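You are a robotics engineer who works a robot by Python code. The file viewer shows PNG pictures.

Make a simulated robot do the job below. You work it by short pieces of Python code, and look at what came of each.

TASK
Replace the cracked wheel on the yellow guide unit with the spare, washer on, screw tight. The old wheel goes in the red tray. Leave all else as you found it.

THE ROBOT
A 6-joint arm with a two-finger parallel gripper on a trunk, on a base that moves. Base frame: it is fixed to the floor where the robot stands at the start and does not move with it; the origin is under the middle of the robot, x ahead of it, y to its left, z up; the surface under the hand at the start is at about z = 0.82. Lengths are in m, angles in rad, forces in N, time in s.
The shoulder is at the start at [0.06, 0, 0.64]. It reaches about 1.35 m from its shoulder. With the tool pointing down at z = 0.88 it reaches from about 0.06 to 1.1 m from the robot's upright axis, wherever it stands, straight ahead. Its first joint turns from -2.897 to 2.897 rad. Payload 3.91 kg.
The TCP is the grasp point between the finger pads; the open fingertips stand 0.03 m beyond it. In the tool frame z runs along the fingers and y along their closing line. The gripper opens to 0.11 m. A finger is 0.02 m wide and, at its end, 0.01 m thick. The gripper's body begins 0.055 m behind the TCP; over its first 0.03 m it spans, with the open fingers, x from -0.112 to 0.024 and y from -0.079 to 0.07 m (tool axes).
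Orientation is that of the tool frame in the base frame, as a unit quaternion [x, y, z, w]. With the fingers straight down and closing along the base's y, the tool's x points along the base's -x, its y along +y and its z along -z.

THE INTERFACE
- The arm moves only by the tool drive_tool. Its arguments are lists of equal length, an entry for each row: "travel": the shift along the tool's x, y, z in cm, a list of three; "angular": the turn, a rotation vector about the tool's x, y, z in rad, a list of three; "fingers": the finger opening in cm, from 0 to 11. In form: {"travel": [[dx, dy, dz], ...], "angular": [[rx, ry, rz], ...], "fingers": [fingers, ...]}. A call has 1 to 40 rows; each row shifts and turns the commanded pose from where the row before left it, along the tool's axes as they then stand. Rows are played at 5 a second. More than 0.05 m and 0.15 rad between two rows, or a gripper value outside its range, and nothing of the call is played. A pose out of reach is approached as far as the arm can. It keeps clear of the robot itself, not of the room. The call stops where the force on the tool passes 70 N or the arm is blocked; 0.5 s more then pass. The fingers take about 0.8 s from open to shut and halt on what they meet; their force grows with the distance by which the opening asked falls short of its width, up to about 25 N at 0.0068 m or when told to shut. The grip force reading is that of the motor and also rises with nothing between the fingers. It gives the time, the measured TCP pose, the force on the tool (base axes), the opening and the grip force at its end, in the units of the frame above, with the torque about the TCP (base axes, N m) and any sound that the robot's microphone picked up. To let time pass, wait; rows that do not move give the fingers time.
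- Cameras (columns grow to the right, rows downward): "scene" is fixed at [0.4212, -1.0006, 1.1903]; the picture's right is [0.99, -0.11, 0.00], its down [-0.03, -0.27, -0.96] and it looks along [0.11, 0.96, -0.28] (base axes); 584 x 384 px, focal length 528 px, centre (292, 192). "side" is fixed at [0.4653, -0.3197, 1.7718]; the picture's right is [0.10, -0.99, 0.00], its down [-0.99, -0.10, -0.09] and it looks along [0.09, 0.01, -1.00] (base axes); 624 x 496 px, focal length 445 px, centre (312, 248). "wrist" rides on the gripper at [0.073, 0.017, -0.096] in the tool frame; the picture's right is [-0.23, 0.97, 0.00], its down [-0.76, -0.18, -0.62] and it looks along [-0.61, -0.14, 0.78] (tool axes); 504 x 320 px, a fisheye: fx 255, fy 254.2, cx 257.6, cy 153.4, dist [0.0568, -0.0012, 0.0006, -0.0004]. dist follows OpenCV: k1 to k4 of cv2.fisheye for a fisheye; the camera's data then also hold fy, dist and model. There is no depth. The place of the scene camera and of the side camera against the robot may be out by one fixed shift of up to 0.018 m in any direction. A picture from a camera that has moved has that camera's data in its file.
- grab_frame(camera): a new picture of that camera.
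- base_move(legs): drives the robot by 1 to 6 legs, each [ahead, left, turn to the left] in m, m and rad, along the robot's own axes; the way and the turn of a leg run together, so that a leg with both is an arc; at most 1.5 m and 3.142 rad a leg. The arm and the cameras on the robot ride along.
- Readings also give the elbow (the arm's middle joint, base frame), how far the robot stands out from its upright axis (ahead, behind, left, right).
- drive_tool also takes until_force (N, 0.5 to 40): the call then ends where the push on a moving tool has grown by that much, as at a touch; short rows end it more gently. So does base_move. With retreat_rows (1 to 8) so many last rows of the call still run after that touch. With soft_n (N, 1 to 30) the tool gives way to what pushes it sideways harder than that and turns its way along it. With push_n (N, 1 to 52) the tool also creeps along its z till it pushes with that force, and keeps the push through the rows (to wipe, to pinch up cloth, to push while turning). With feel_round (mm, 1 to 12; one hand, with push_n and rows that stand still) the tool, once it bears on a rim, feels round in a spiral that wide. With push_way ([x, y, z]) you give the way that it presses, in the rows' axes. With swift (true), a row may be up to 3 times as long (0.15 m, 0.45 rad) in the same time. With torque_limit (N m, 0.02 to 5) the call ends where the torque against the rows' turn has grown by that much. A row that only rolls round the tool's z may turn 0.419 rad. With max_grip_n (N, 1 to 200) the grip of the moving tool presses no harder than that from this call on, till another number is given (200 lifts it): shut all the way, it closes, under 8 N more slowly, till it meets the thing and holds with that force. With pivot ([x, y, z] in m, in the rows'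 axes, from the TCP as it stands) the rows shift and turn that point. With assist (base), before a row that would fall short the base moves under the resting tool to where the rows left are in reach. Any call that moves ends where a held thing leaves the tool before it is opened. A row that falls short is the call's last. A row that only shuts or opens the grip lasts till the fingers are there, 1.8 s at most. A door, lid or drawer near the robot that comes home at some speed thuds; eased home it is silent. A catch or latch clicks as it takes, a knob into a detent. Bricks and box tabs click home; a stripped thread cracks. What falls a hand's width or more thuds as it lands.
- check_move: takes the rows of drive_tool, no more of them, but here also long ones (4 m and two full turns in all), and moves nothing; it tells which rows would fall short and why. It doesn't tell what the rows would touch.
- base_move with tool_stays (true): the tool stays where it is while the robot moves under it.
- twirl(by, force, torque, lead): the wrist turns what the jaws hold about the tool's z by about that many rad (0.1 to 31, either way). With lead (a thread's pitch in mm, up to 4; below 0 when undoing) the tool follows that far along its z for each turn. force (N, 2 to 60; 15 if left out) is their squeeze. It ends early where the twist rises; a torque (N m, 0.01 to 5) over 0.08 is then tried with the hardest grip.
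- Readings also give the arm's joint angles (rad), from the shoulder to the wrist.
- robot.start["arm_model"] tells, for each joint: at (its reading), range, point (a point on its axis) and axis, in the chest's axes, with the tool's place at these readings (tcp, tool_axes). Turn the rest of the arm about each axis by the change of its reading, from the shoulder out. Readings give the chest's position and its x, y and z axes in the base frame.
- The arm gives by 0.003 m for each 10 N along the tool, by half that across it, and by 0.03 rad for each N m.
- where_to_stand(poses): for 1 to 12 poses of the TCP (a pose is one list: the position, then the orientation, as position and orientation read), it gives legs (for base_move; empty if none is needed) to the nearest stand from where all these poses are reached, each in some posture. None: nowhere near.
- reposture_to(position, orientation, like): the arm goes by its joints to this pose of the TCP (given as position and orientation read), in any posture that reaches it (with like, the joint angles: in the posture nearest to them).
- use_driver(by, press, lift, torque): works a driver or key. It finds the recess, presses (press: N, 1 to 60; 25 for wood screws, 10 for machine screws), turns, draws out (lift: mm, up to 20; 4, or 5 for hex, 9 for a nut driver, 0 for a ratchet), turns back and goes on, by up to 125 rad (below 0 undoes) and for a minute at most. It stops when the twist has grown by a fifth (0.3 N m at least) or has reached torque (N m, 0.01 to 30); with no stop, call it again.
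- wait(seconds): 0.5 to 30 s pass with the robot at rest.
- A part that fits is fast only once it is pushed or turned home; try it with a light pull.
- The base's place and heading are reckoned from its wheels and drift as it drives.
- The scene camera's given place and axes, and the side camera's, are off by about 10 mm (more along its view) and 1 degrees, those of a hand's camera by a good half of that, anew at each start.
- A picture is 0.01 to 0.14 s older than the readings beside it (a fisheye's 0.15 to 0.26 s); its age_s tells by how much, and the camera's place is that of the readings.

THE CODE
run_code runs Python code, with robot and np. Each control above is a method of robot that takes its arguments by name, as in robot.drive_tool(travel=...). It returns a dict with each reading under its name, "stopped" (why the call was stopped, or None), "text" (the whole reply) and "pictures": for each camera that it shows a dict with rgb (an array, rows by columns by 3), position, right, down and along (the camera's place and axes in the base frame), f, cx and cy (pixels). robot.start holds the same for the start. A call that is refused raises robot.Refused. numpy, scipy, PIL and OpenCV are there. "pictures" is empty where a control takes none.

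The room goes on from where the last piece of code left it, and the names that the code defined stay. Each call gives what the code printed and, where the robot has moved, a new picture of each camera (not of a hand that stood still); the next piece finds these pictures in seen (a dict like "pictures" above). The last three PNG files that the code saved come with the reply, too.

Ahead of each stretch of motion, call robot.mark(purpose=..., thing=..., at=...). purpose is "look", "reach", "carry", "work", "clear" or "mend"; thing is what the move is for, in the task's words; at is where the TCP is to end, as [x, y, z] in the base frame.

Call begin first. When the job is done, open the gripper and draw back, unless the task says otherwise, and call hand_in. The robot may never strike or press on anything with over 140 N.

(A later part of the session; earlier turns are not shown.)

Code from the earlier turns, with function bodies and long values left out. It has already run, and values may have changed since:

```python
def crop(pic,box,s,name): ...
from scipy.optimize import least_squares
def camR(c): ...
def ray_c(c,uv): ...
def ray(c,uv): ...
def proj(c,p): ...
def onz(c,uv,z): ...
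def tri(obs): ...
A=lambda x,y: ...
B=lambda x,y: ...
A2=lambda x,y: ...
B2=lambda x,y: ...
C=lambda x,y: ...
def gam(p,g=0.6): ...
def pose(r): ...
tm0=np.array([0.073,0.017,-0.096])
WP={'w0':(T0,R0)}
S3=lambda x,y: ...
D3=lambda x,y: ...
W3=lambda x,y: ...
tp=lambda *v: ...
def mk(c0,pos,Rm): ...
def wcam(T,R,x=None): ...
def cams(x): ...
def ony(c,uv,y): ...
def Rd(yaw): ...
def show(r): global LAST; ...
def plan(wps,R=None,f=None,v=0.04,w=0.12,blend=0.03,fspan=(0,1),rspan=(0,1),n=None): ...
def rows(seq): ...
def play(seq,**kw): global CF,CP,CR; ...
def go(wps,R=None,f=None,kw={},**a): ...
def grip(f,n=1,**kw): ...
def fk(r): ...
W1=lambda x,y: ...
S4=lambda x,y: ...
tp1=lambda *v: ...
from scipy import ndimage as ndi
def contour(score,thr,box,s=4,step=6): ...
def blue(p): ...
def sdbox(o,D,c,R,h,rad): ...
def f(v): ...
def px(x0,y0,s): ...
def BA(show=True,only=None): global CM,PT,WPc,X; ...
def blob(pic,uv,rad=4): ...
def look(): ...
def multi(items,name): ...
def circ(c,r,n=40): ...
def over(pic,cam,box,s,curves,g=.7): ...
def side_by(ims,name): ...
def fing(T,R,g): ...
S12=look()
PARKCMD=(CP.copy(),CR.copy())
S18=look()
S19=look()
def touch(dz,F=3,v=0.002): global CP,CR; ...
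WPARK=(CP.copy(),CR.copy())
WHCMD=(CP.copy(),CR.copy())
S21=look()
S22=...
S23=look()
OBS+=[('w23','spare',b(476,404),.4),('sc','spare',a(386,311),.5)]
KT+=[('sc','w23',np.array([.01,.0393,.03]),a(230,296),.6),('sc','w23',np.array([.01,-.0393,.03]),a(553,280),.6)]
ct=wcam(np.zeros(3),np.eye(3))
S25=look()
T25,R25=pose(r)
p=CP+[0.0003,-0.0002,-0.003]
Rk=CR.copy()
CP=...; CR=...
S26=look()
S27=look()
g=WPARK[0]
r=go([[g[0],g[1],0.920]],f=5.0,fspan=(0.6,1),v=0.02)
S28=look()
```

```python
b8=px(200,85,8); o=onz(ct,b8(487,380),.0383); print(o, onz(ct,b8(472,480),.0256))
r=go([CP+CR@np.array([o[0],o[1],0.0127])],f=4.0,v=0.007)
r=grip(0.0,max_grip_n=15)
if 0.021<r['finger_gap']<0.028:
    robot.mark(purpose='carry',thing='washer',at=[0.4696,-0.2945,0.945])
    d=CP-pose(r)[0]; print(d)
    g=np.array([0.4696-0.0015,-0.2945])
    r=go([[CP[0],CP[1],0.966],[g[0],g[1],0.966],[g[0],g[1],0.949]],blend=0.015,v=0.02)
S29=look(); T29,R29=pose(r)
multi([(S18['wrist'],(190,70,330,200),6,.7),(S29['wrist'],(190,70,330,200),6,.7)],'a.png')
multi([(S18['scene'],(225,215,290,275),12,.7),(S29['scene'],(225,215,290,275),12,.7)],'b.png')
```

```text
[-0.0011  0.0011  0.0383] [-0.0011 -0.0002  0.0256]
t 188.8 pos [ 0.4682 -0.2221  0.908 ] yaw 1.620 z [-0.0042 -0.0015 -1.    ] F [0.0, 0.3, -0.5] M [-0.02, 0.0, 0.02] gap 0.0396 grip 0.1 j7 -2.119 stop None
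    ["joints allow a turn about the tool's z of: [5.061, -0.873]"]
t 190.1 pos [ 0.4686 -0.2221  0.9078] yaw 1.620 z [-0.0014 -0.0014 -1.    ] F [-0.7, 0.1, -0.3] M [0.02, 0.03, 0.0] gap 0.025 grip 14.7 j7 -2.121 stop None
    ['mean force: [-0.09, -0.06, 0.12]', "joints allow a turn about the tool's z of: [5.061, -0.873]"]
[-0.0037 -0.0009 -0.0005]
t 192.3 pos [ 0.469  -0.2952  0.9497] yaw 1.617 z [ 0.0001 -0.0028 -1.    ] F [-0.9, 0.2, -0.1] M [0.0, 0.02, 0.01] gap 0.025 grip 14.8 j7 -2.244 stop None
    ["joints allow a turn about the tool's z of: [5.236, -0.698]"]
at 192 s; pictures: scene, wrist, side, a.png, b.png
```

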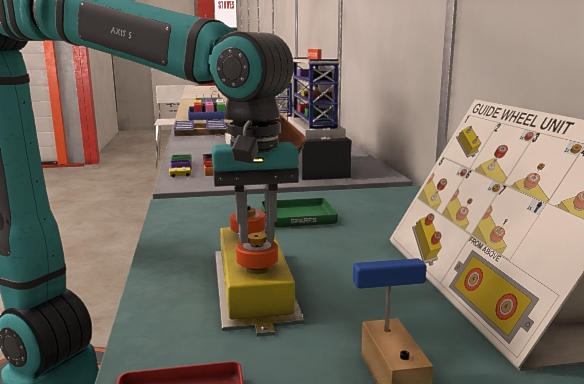

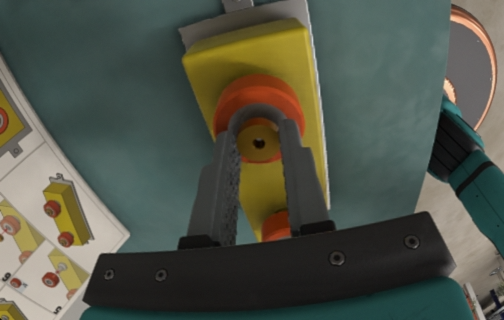

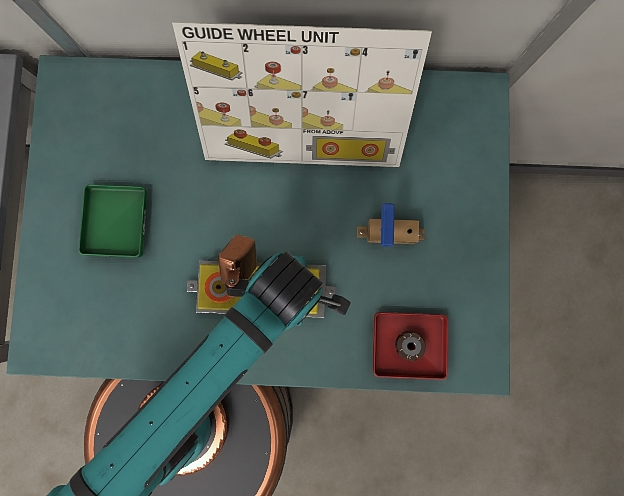

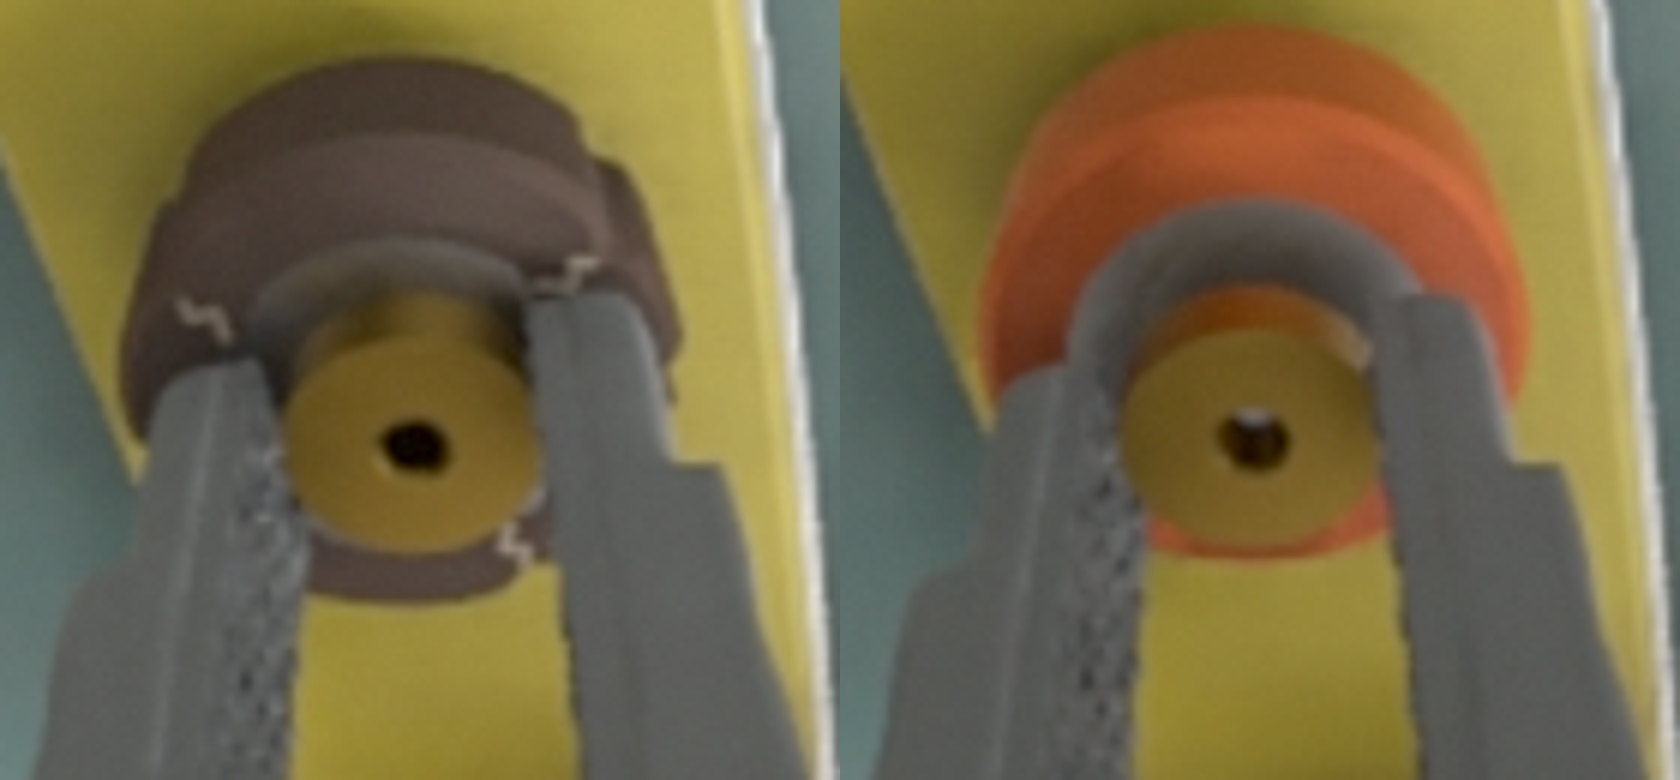

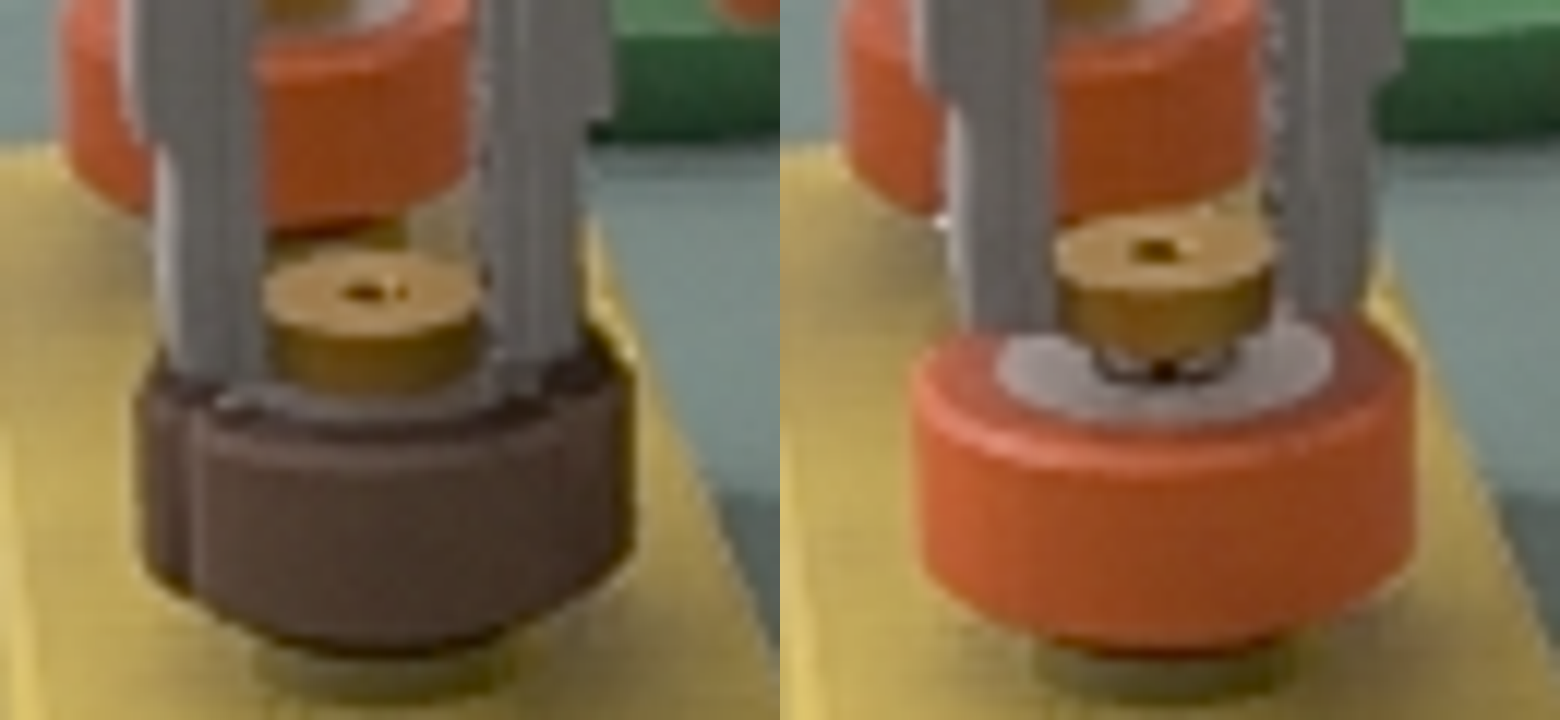

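```python
def edgepts(score,cam,c,rad,angs,w=0.002,sign=1):
    out=[]
    for t in angs:
        rr=np.linspace(rad-w,rad+w,41); Pp=np.array(c)+rr[:,None]*np.array([np.cos(t),np.sin(t),0]); u=proj(cam,Pp)
        v=ndi.map_coordinates(score,[u[:,1],u[:,0]],order=3); gq=np.clip(np.gradient(v)*sign,0,None); gq=np.clip(gq-.4*gq.max(),0,None)
        out.append((u*gq[:,None]).sum(0)/gq.sum())
    return np.array(out)
def fitc(score,cam,c,rad,angs,w=0.002,sign=1,fixr=False):
    c=np.array(c,float)
    for _ in range(3):
        q=np.array([onz(cam,u,c[2]) for u in edgepts(score,cam,c,rad,angs,w,sign) if np.isfinite(u).all()])[:,:2]
        s=least_squares(lambda v:(np.linalg.norm(q-v[:2],axis=1)-(rad if fixr else v[2]))*1000,[c[0],c[1],rad],loss='soft_l1',f_scale=.15,x_scale=.001)
        c[:2]=s.x[:2]; rad=rad if fixr else s.x[2]
    return c*1000,round(rad*1000,2),round(np.std(s.fun),2)
def rb(p): a=p['rgb'].astype(float); return a[...,0]-a[...,2]
full=np.linspace(0,2*np.pi,48,endpoint=False)
print('hub27',fitc(rb(S27['wrist']),ct,[0,0,.010],.0185,full)); print('axle27',onz(ct,blob(S27['wrist'],(260,163),8),.0100)*1000)
print('hub26',fitc(rb(S26['wrist']),ct,[0,0,.010],.0185,full)); print('axle26',onz(ct,blob(S26['wrist'],(260,163),8),.0100)*1000)
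print('hub23',fitc(rb(S23['wrist']),ct,[-.0016,0,.0395],.0185,full))
for z in(.038,.039,.040): print('hub29',fitc(rb(S29['wrist']),ct,[0,0,z],.0185,np.linspace(-1.2,1.2,30)))
print('washer',onz(ct,px(190,70,6)(413,440),.0256)*1000)
multi([(S27['wrist'],(230,135,290,190),14,.8),(S28['wrist'],(195,0,255,55),14,.8)],'a.png')
```

```text
hub27 (array([-1.1884,  1.0677, 10.    ]), np.float64(19.08), np.float64(0.06))
axle27 [-1.6204  1.1878 10.    ]
hub26 (array([-1.2691,  0.1904, 10.    ]), np.float64(19.13), np.float64(0.06))
axle26 [-1.5095  0.6617 10.    ]
hub23 (array([-2.1833, -0.1888, 39.5   ]), np.float64(19.11), np.float64(0.05))
hub29 (array([ 0.5561,  0.2504, 38.    ]), np.float64(19.13), np.float64(0.06))
hub29 (array([-0.0798,  0.1108, 39.    ]), np.float64(19.28), np.float64(0.06))
hub29 (array([-0.7158, -0.0288, 40.    ]), np.float64(19.42), np.float64(0.06))
washer [ 0.0963 -0.0306 25.6   ]
at 192 s; pictures: a.png
```

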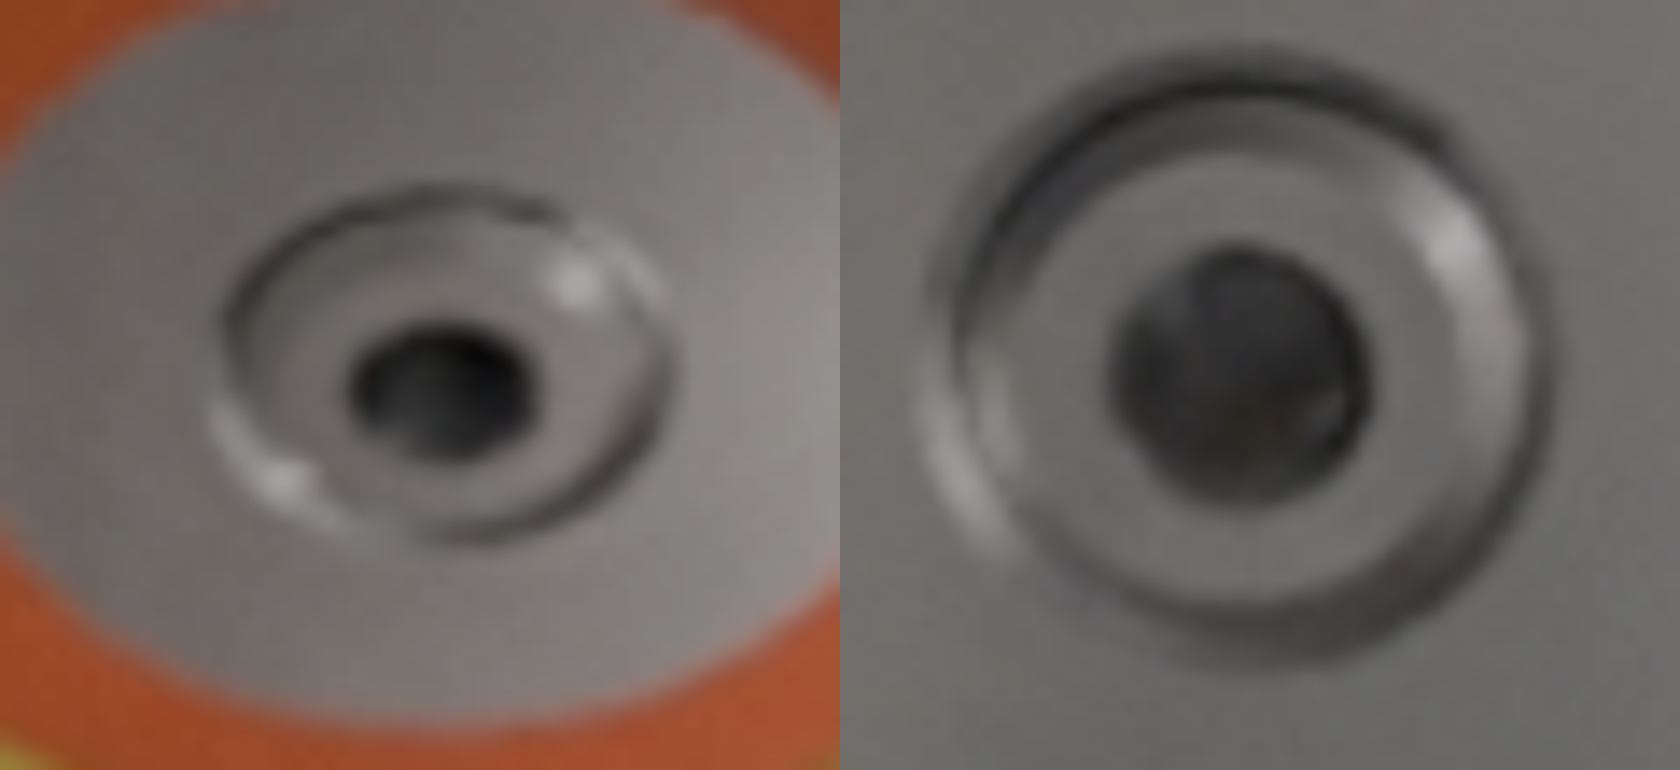

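```python
r=touch(0.009)
S30=look(); T30,R30=pose(r)
for z in(.033,.034): print('hub30',fitc(rb(S30['wrist']),ct,[0,0,z],.0191,np.linspace(-1.0,.8,30),fixr=True))
multi([(S30['scene'],(225,215,290,275),12,.7),(S30['wrist'],(190,70,330,200),6,.7)],'a.png')
```

```text
t 194.1 pos [ 0.4699 -0.2948  0.9451] yaw 1.617 z [ 0.0001 -0.0028 -1.    ] F [0.6, -0.7, 0.3] M [0.03, -0.03, 0.02] gap 0.025 grip 14.7 j7 -2.244 stop stopped in row 7: the force on the tool changed by as much as was asked; the commanded pose now lies on the row's line, as far along as the tool got
    ["joints allow a turn about the tool's z of: [5.236, -0.698]", "stopped in row 7: the force on the tool changed by as much as was asked; the commanded pose now lies on the row's line, as far along as the tool got"]
hub30 (array([ 0.5606,  0.0094, 33.    ]), 19.1, np.float64(0.06))
hub30 (array([ 0.0692, -0.1523, 34.    ]), 19.1, np.float64(0.07))
at 194 s; pictures: scene, wrist, side, a.png
```

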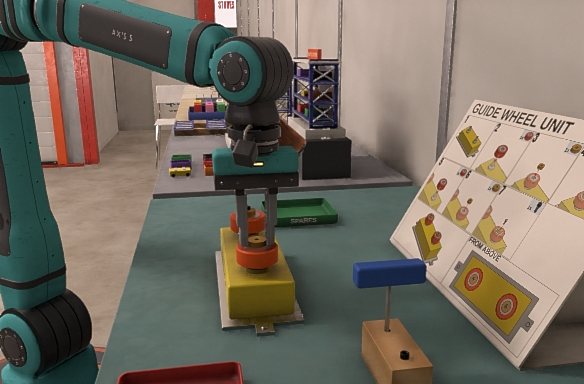

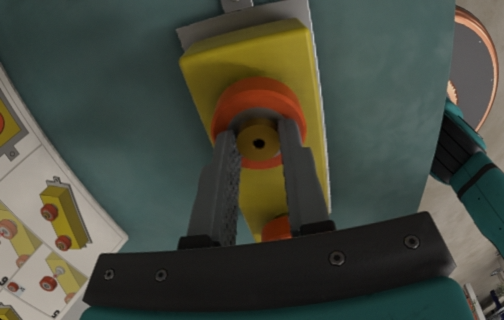

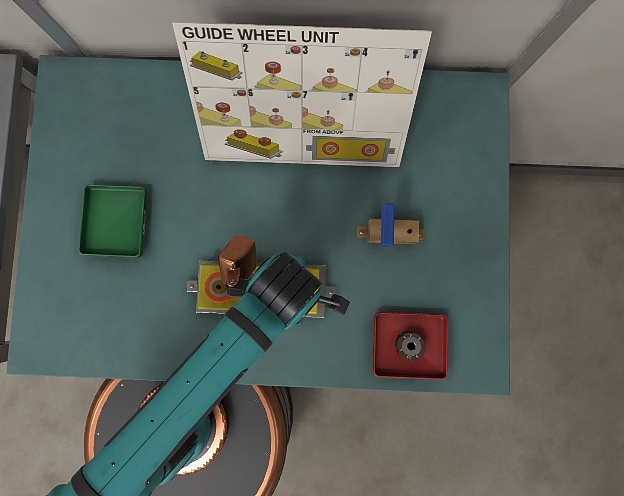

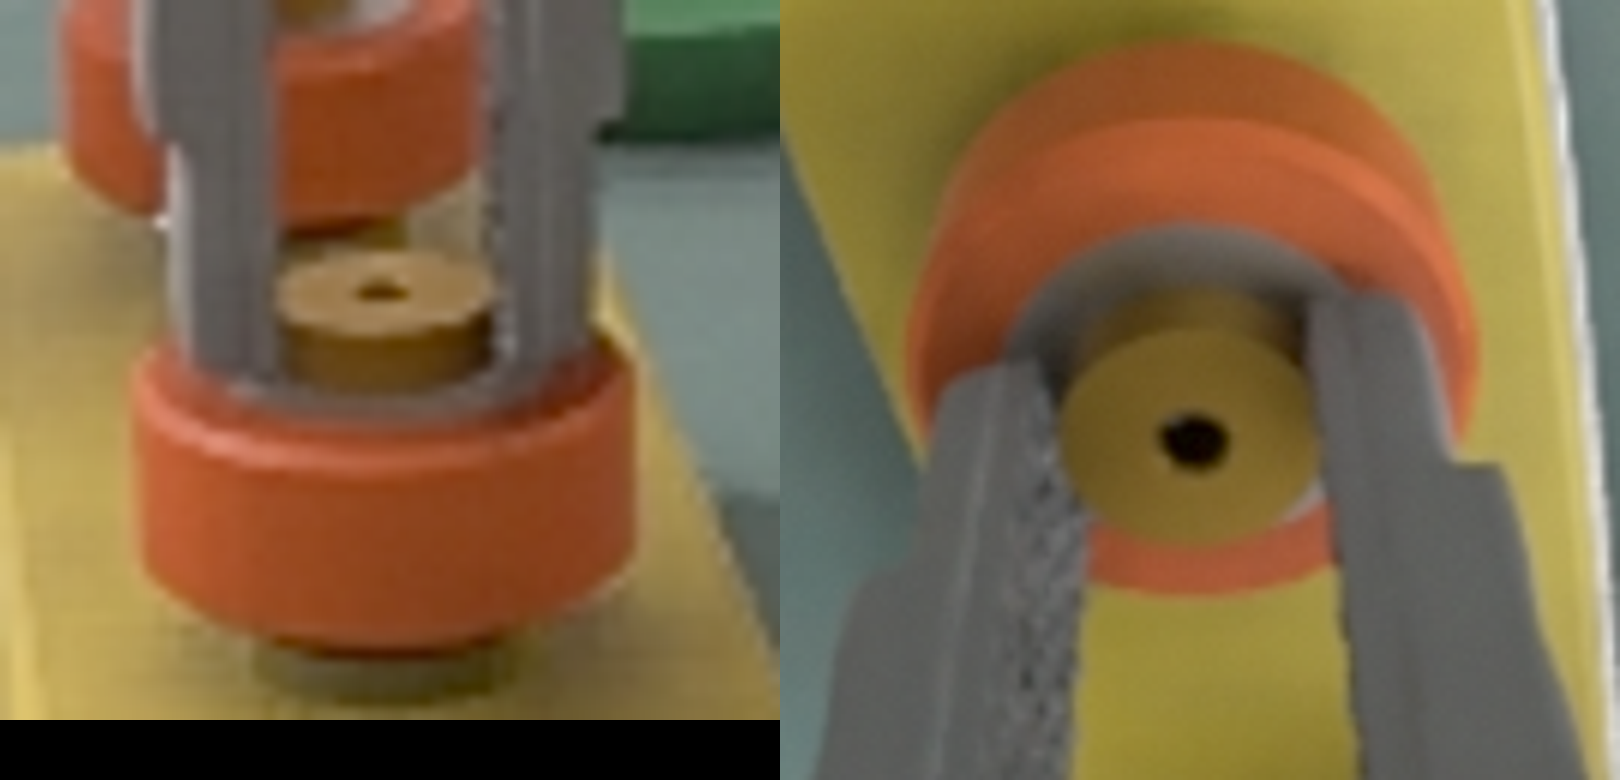

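```python
AXCMD=(CP.copy(),CR.copy())
robot.mark(purpose='clear',thing='washer',at=[0.4696,-0.2945,0.99])
r=grip(3.8)
S31=look(); T31,R31=pose(r)
robot.mark(purpose='reach',thing='screw',at=[0.611,-0.518,0.896])
g=PARKCMD[0]+[-0.001,0.001,0]
r=go([[CP[0],CP[1],0.995],[g[0],g[1],1.008],[g[0],g[1],0.906]],Rd(1.62),f=2.0,fspan=(0.3,0.7),blend=0.03,v=0.035)
S32=look(); T32,R32=pose(r)
multi([(S32['scene'],(380,315,430,370),16,.7),(S32['wrist'],(225,85,295,165),11,.5)],'a.png')
multi([(S32['scene'],(225,215,290,275),12,.7),(S32['side'],(270,268,315,313),16,.7)],'b.png')
```

```text
t 194.6 pos [ 0.4691 -0.2954  0.9439] yaw 1.617 z [-0.0014 -0.0014 -1.    ] F [0.4, -0.5, 0.7] M [0.04, -0.01, 0.03] gap 0.0378 grip 0.0 j7 -2.244 stop None
    ['mean force: [-0.02, 0.01, 0.22]', "joints allow a turn about the tool's z of: [5.236, -0.698]"]
t 198.0 pos [ 0.6107 -0.5179  0.9055] yaw 1.619 z [ 0.0001 -0.0028 -1.    ] F [-0.6, 0.4, -0.2] M [0.01, 0.02, 0.04] gap 0.0212 grip 0.1 j7 -2.374 stop None
    ["joints allow a turn about the tool's z of: [5.236, -0.524]"]
at 198 s; pictures: scene, wrist, side, a.png, b.png
```

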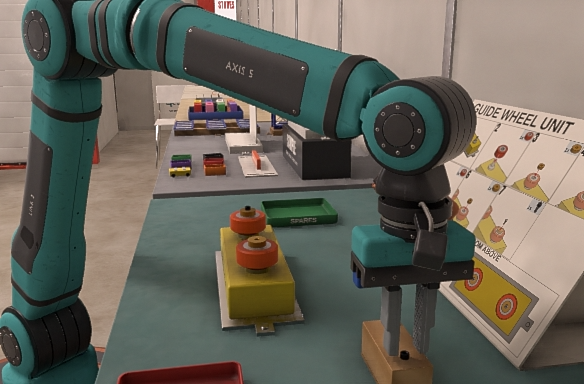

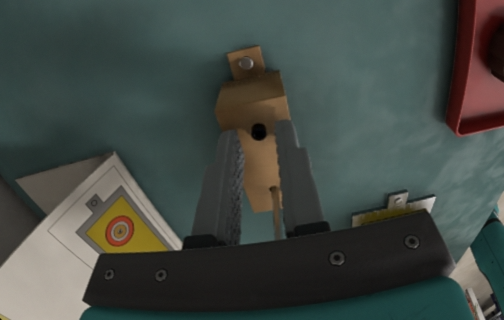

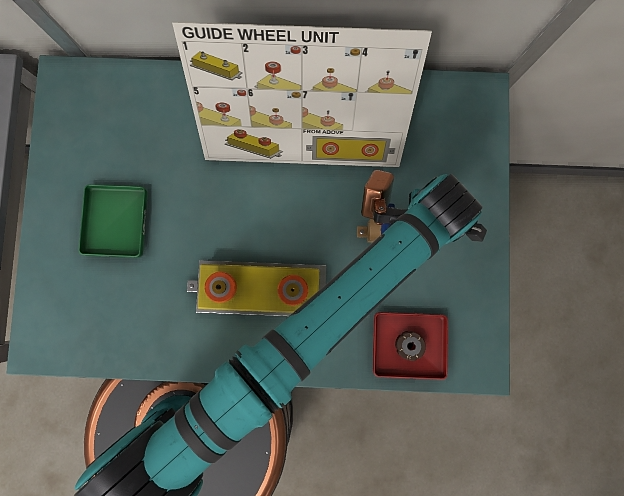

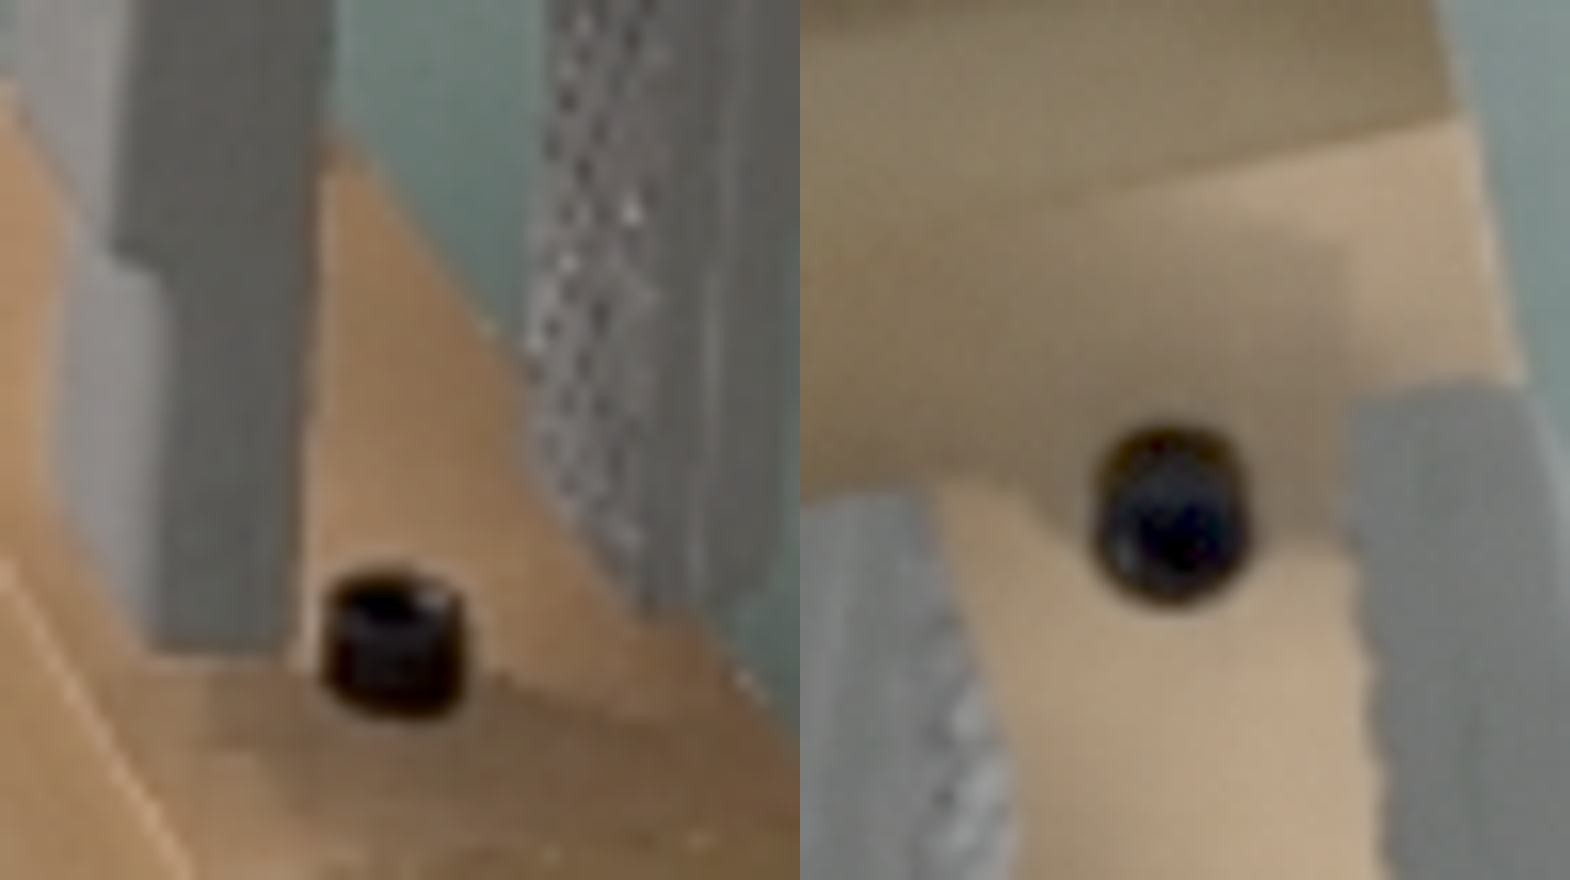

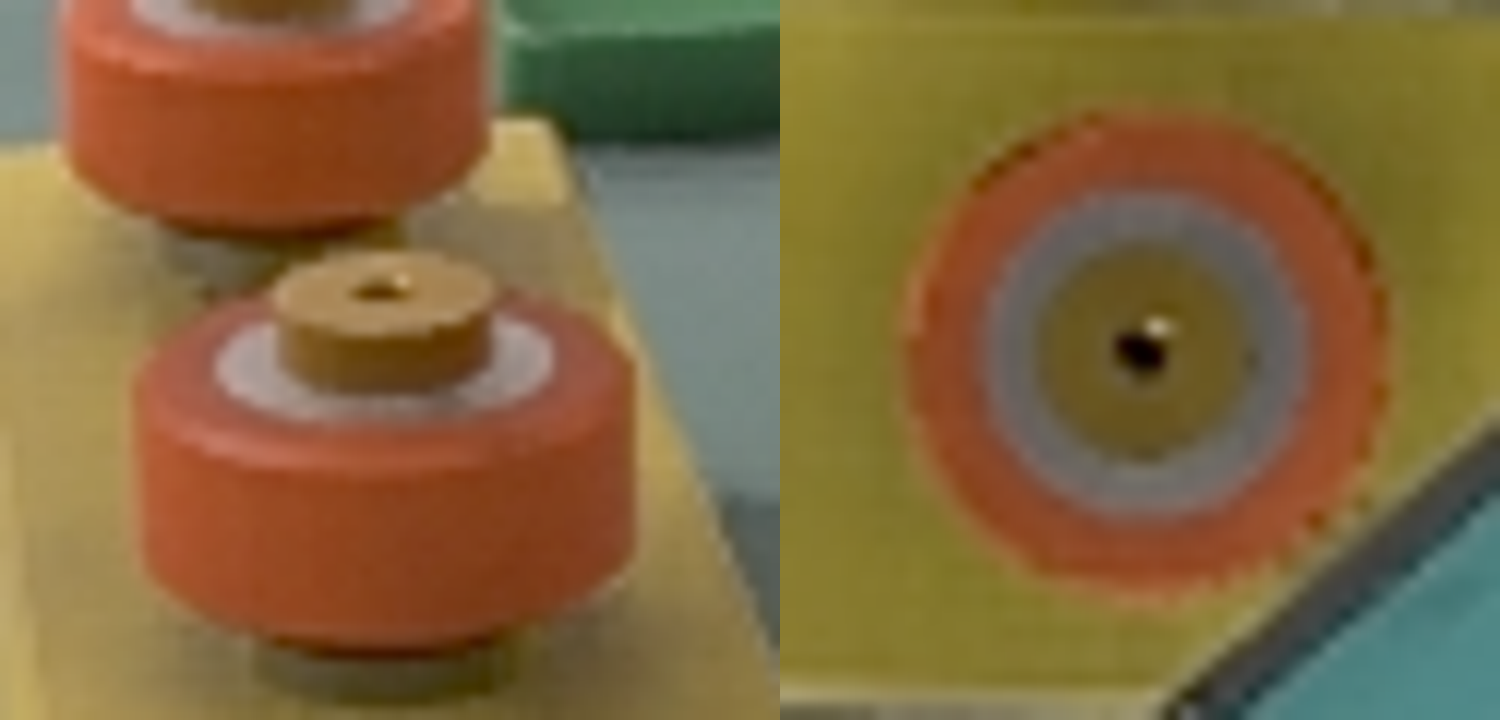

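```python
a=px(380,315,16); b=px(225,85,11); WP['w32']=(T32,R32)
OBS+=[('w32','phead',b(372,541),.3),('sc','phead',a(398,603),.3),('w32','blkNR',b(662,116),.6)]
KT+=[('sc','w32',np.array([.01,.0106,.03]),a(295,655),.5),('sc','w32',np.array([.01,-.0106,.03]),a(640,622),.7)]
BA(only=['hole','phead','axle'])
T,R=WPc['w32']; off=R.T@(PT['phead']-T); print(off,T)
ct=wcam(np.zeros(3),np.eye(3))
for z in(.035,.036,.037): print(z,onz(ct,b(372,541),z))
```

```text
[[ 0.0174  0.0154 -0.0129  0.0095  0.0001 -0.004 ]
 [ 0.006  -0.0106 -0.0062 -0.0021 -0.0044 -0.0033]
 [ 0.0113  0.0017  0.0028 -0.0027  0.0022 -0.0005]
 [-0.0011 -0.0009 -0.0006  0.0006  0.001  -0.0004]
 [-0.0002 -0.0004 -0.0005 -0.0002  0.0001 -0.0001]
 [-0.0002  0.0002  0.0009 -0.0003  0.      0.0003]
 [-0.0008  0.0003  0.0008 -0.0007 -0.0004  0.0001]
 [ 0.0019 -0.     -0.0001  0.0003 -0.0003 -0.0003]
 [ 0.0007  0.0011  0.0004  0.0002 -0.0001  0.    ]
 [-0.      0.0015  0.0002  0.0001 -0.0001  0.    ]
 [ 0.0005 -0.001  -0.     -0.     -0.      0.0002]
 [-0.0003 -0.0004 -0.0002 -0.0001  0.     -0.    ]
 [-0.0002 -0.0002 -0.0007  0.      0.     -0.    ]]
axle [ 0.4696 -0.2943  0.9103] [0.5 0.7 0.9] [('w20', [0.1, 0.2]), ('sc', [0.2, 0.5]), ('sd', [0.1, 0.2]), ('w19', [-0.1, -0.2])]
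hole [ 0.6117 -0.517   0.8643] [0.6 0.6 0.8] [('sc', [-0.1, 0.1]), ('sd', [-0.0, 0.1]), ('w0', [0.1, 0.2]), ('w1', [0.1, -0.3]), ('w2', [-0.0, 0.2]), ('sc', [-0.0, 0.1]), ('sd', [-0.1, 0.0]), ('w5', [-0.1, 0.0])]
phead [ 0.6103 -0.5195  0.8717] [0.6 1.  1. ] [('w32', [0.1, 0.0]), ('sc', [0.1, 0.0])]
[0.0013 0.0004 0.0331] [ 0.6105 -0.5181  0.9048]
0.035 [0.0001 0.     0.035 ]
0.036 [-0.0006 -0.0001  0.036 ]
0.037 [-0.0012 -0.0002  0.037 ]
at 198 s; pictures: none, as the robot has not moved
```

```python
r=go([CP+CR@np.array([0.0004,0.0001,0.0093])],v=0.005)
r=grip(0.0,max_grip_n=20)
S33=look(); T33,R33=pose(r)
if 0.007<r['finger_gap']<0.011:
    robot.mark(purpose='carry',thing='screw',at=[0.4696,-0.2945,0.955])
    g=np.array([0.4690,-0.2955])
    r=go([[CP[0],CP[1],1.02],[g[0],g[1],1.005],[g[0],g[1],0.968]],Rd(1.62),blend=0.035,v=0.03)
S34=look(); T34,R34=pose(r)
multi([(S33['scene'],(380,315,430,370),16,.7),(S33['wrist'],(225,85,295,165),11,.5)],'a.png')
multi([(S34['scene'],(235,205,280,260),16,.7),(S34['wrist'],(225,85,295,165),11,.5)],'b.png')
```

```text
t 199.0 pos [ 0.6117 -0.5181  0.8963] yaw 1.619 z [ 0.0001 -0.0028 -1.    ] F [-0.4, -0.5, -0.3] M [-0.03, 0.01, 0.0] gap 0.0212 grip 0.1 j7 -2.374 stop None
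    ["joints allow a turn about the tool's z of: [5.236, -0.524]"]
t 200.0 pos [ 0.6116 -0.5177  0.8966] yaw 1.619 z [-0.0028 -0.0001 -1.    ] F [-0.3, -1.3, 2.1] M [-0.01, 0.0, -0.02] gap 0.0087 grip 18.5 j7 -2.374 stop None
    ['mean force: [0.01, -0.28, 0.69]', "joints allow a turn about the tool's z of: [5.236, -0.524]"]
t 203.8 pos [ 0.47   -0.296   0.9686] yaw 1.619 z [-0.0028 -0.0001 -1.    ] F [0.0, -0.7, -0.5] M [-0.02, -0.01, 0.01] gap 0.0087 grip 18.0 j7 -2.243 stop None
    ["joints allow a turn about the tool's z of: [5.236, -0.698]"]
at 204 s; pictures: scene, wrist, side, a.png, b.png
```

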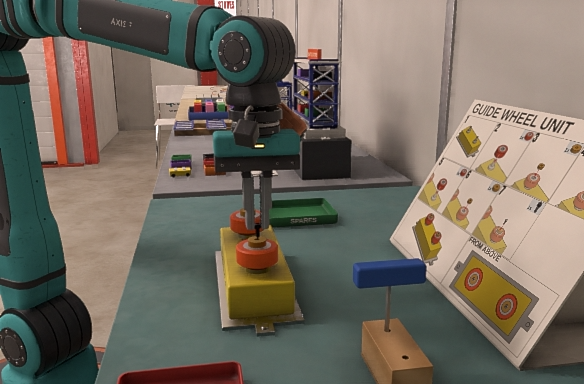

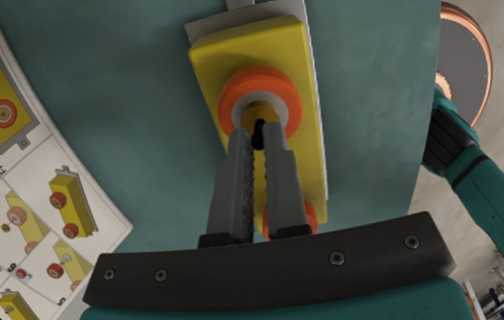

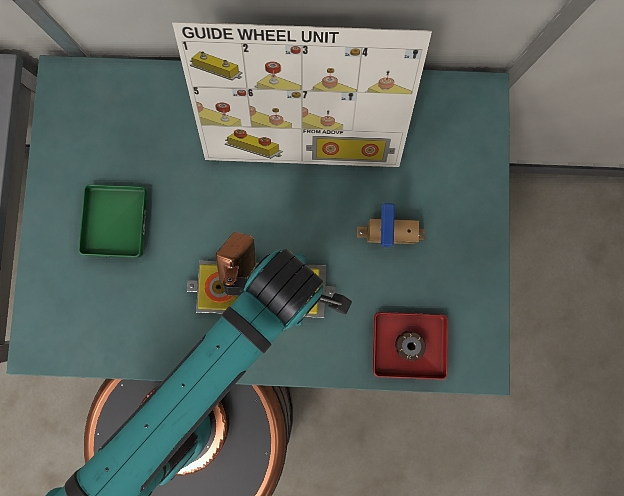

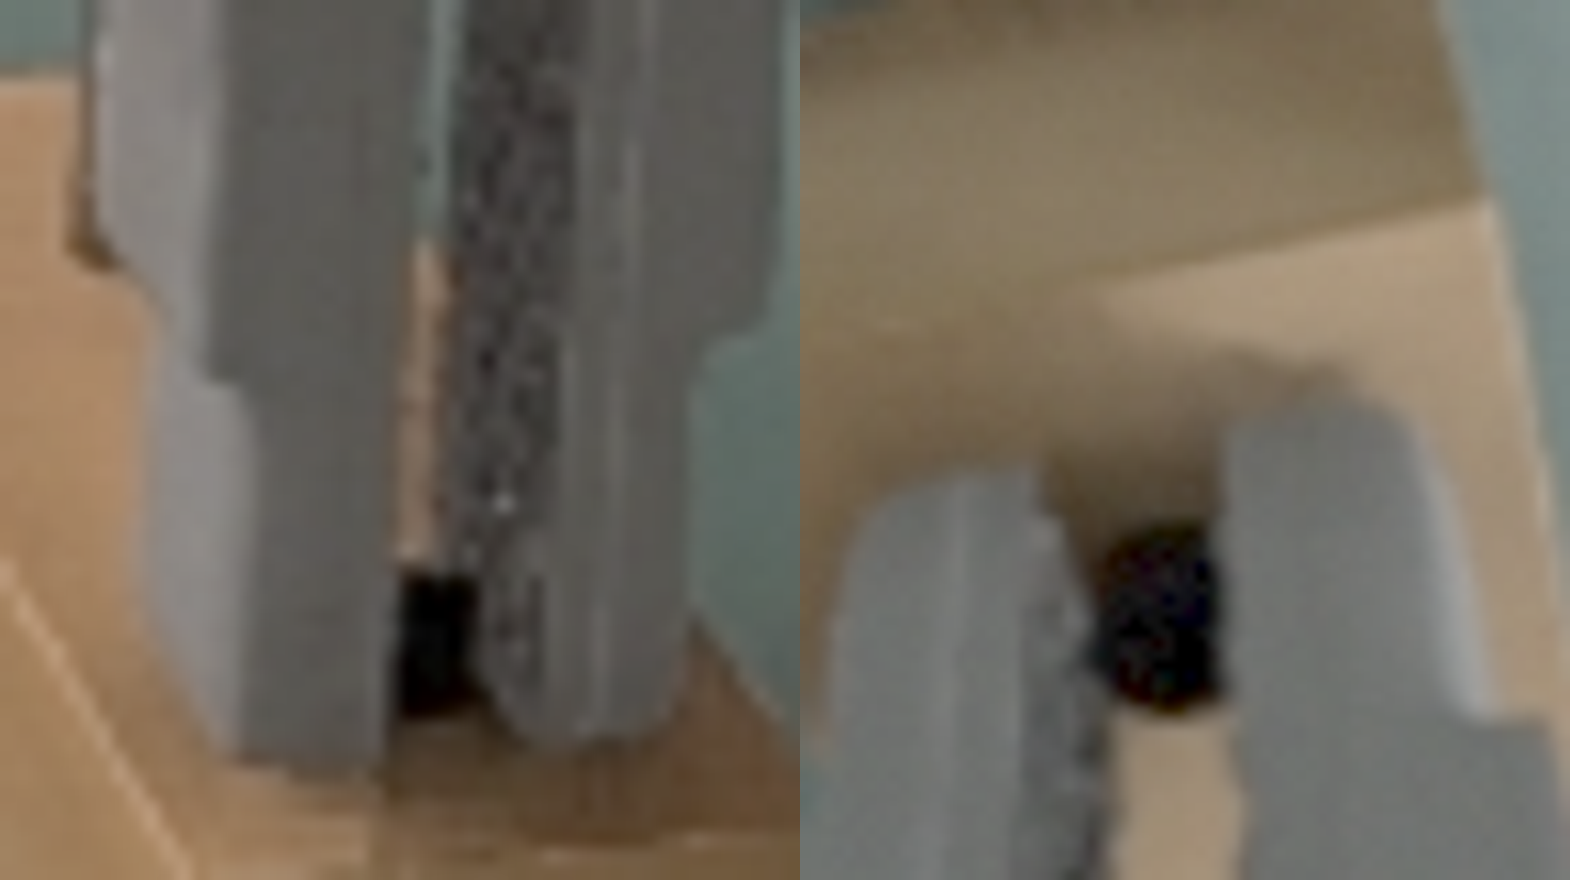

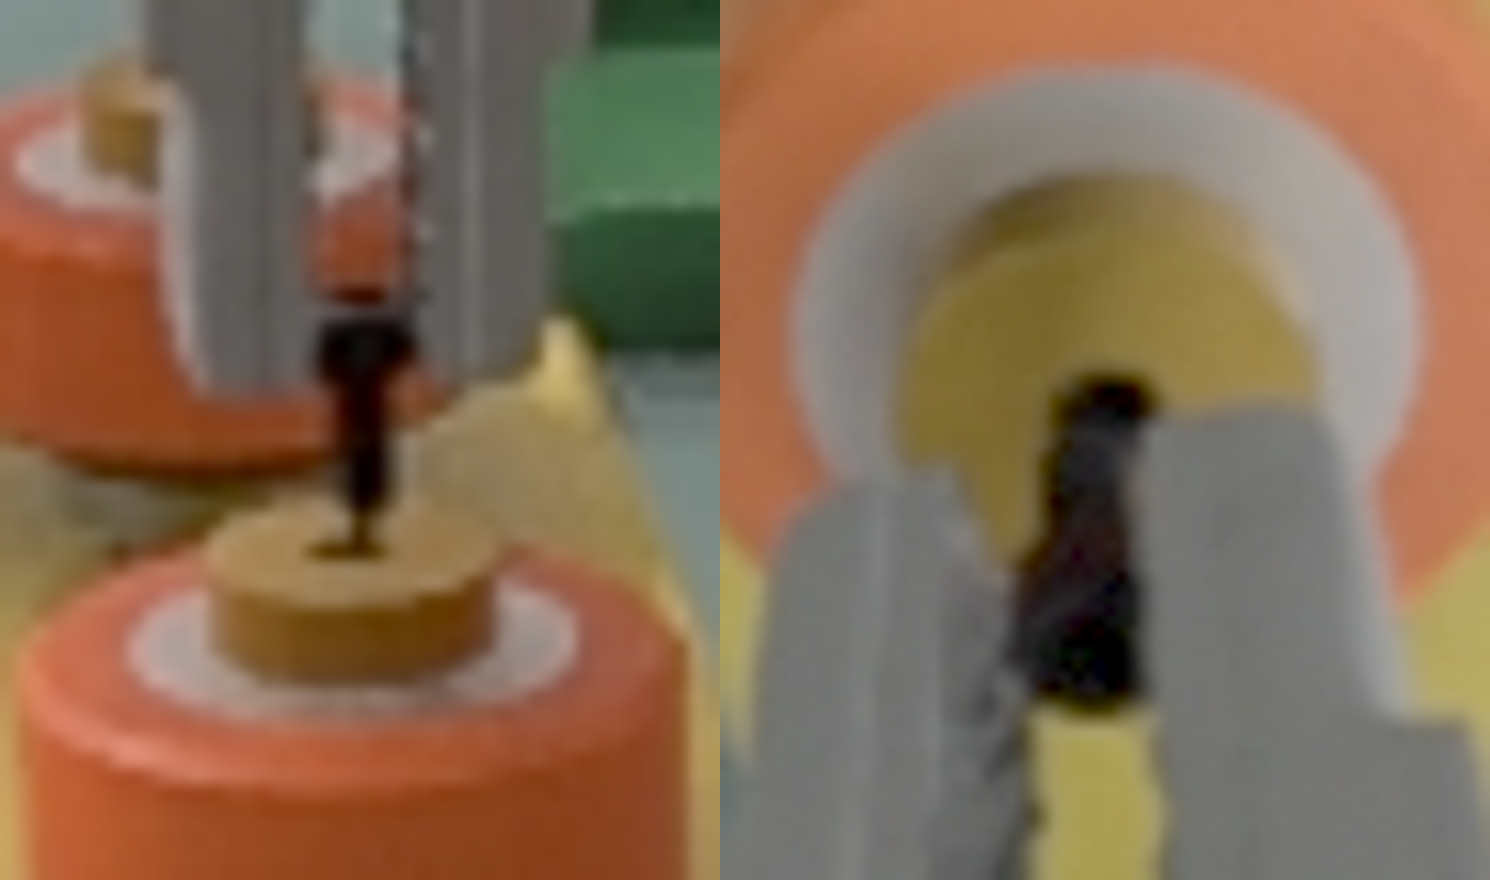

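```python
a=px(235,205,16); b=px(225,85,11); cw=wcam(T34,R34)
tip=tri([(CM['sc'],a(366,507)),(cw,b(372,467))]); h=tri([(CM['sc'],a(352,550)),(cw,b(386,413))])
print(tip,h,h[0]-tip[0],R34.T@(tip[0]-T34),R34.T@(h[0]-T34))
for z in(.055,.056,.057): print('hub',fitc(rb(S34['wrist']),ct,[0,0,z],.0191,np.linspace(-1.9,1.9,40)))
for z in(.0475,.0485,.0495): print('hole',onz(ct,b(386,413),z)*1000)
for z in(.043,.044): print('tip',onz(ct,b(372,467),z)*1000)
multi([(S34['wrist'],(245,112,275,155),20,.3),(S12['wrist'],(245,112,275,155),20,.3)],'a.png')
```

```text
(array([ 0.4705, -0.2942,  0.923 ]), [array([-0.3,  0. ]), array([-0.6,  0.1])]) (array([ 0.4693, -0.2957,  0.9197]), [array([-0.2,  0. ]), array([-0.5,  0.1])]) [-0.0012 -0.0015 -0.0033] [-0.0017 -0.0007  0.0456] [-0.0003  0.0006  0.0489]
hub (array([ 0.3025,  1.1774, 55.    ]), np.float64(19.21), np.float64(0.1))
hub (array([-0.2636,  1.0594, 56.    ]), np.float64(19.34), np.float64(0.1))
hub (array([-0.8296,  0.9413, 57.    ]), np.float64(19.47), np.float64(0.1))
hole [ 0.5357  1.0545 47.5   ]
hole [-0.0593  0.9292 48.5   ]
hole [-0.6544  0.8038 49.5   ]
tip [-0.1519  0.0312 43.    ]
tip [-0.7716 -0.1058 44.    ]
at 204 s; pictures: a.png
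```

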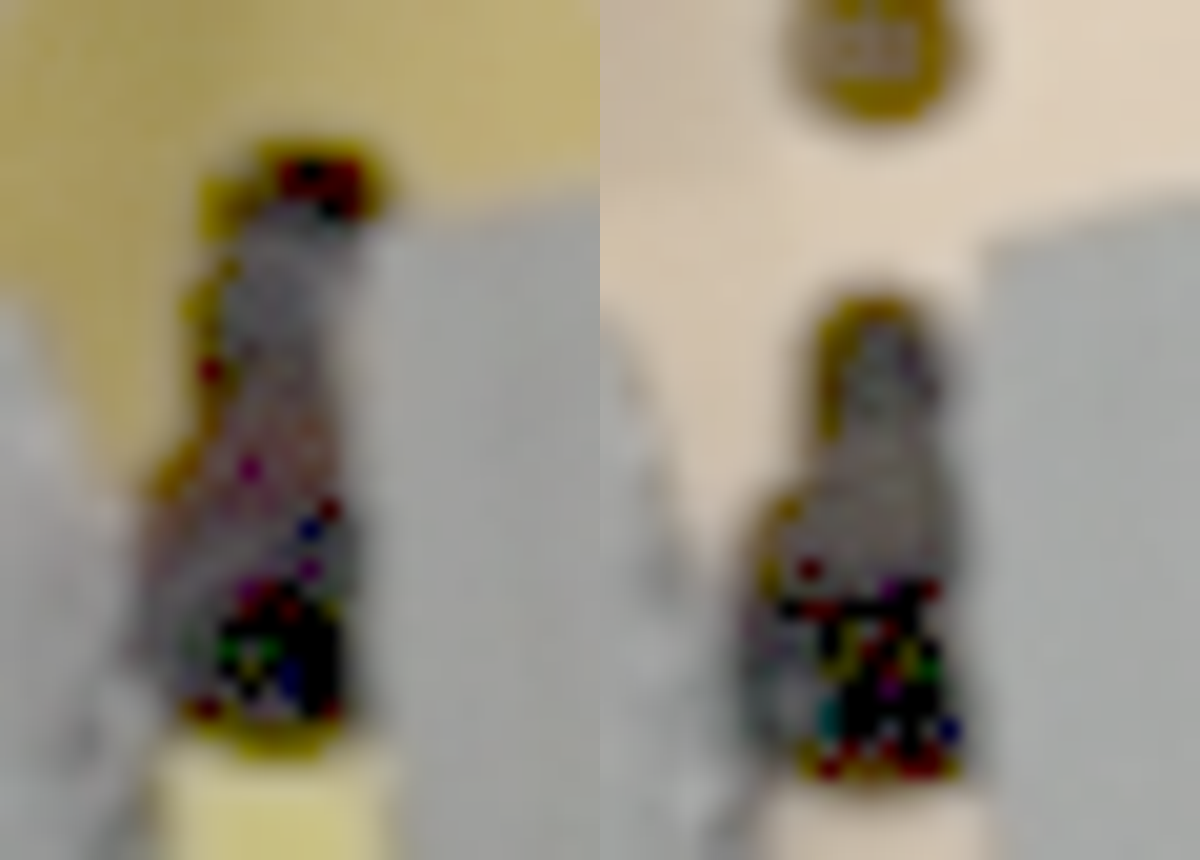

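```python
p=CP+CR@np.array([0.0005,0.0011,0.0015]); Rk=CR.copy()
seq=[(p,CR,0.0)]+[(p+[0,0,-d],CR,0.0) for d in np.linspace(0.001,0.015,11)]
r=play(seq,until_force=4)
if r['stopped']: CP=np.array([p[0],p[1],CP[2]]); CR=Rk
S35=look(); T35,R35=pose(r)
multi([(S35['scene'],(235,205,280,260),16,.7),(S35['wrist'],(225,85,295,165),11,.5)],'b.png')
```

```text
t 206.2 pos [ 0.4693 -0.2968  0.9562] yaw 1.619 z [-0.0028 -0.0001 -1.    ] F [-1.0, -0.6, 0.7] M [-0.02, 0.01, 0.0] gap 0.0087 grip 18.5 j7 -2.243 stop stopped in row 10: the force on the tool changed by as much as was asked; the commanded pose now lies on the row's line, as far along as the tool got
    ["joints allow a turn about the tool's z of: [5.236, -0.698]", "stopped in row 10: the force on the tool changed by as much as was asked; the commanded pose now lies on the row's line, as far along as the tool got"]
at 206 s; pictures: scene, wrist, side, b.png
```

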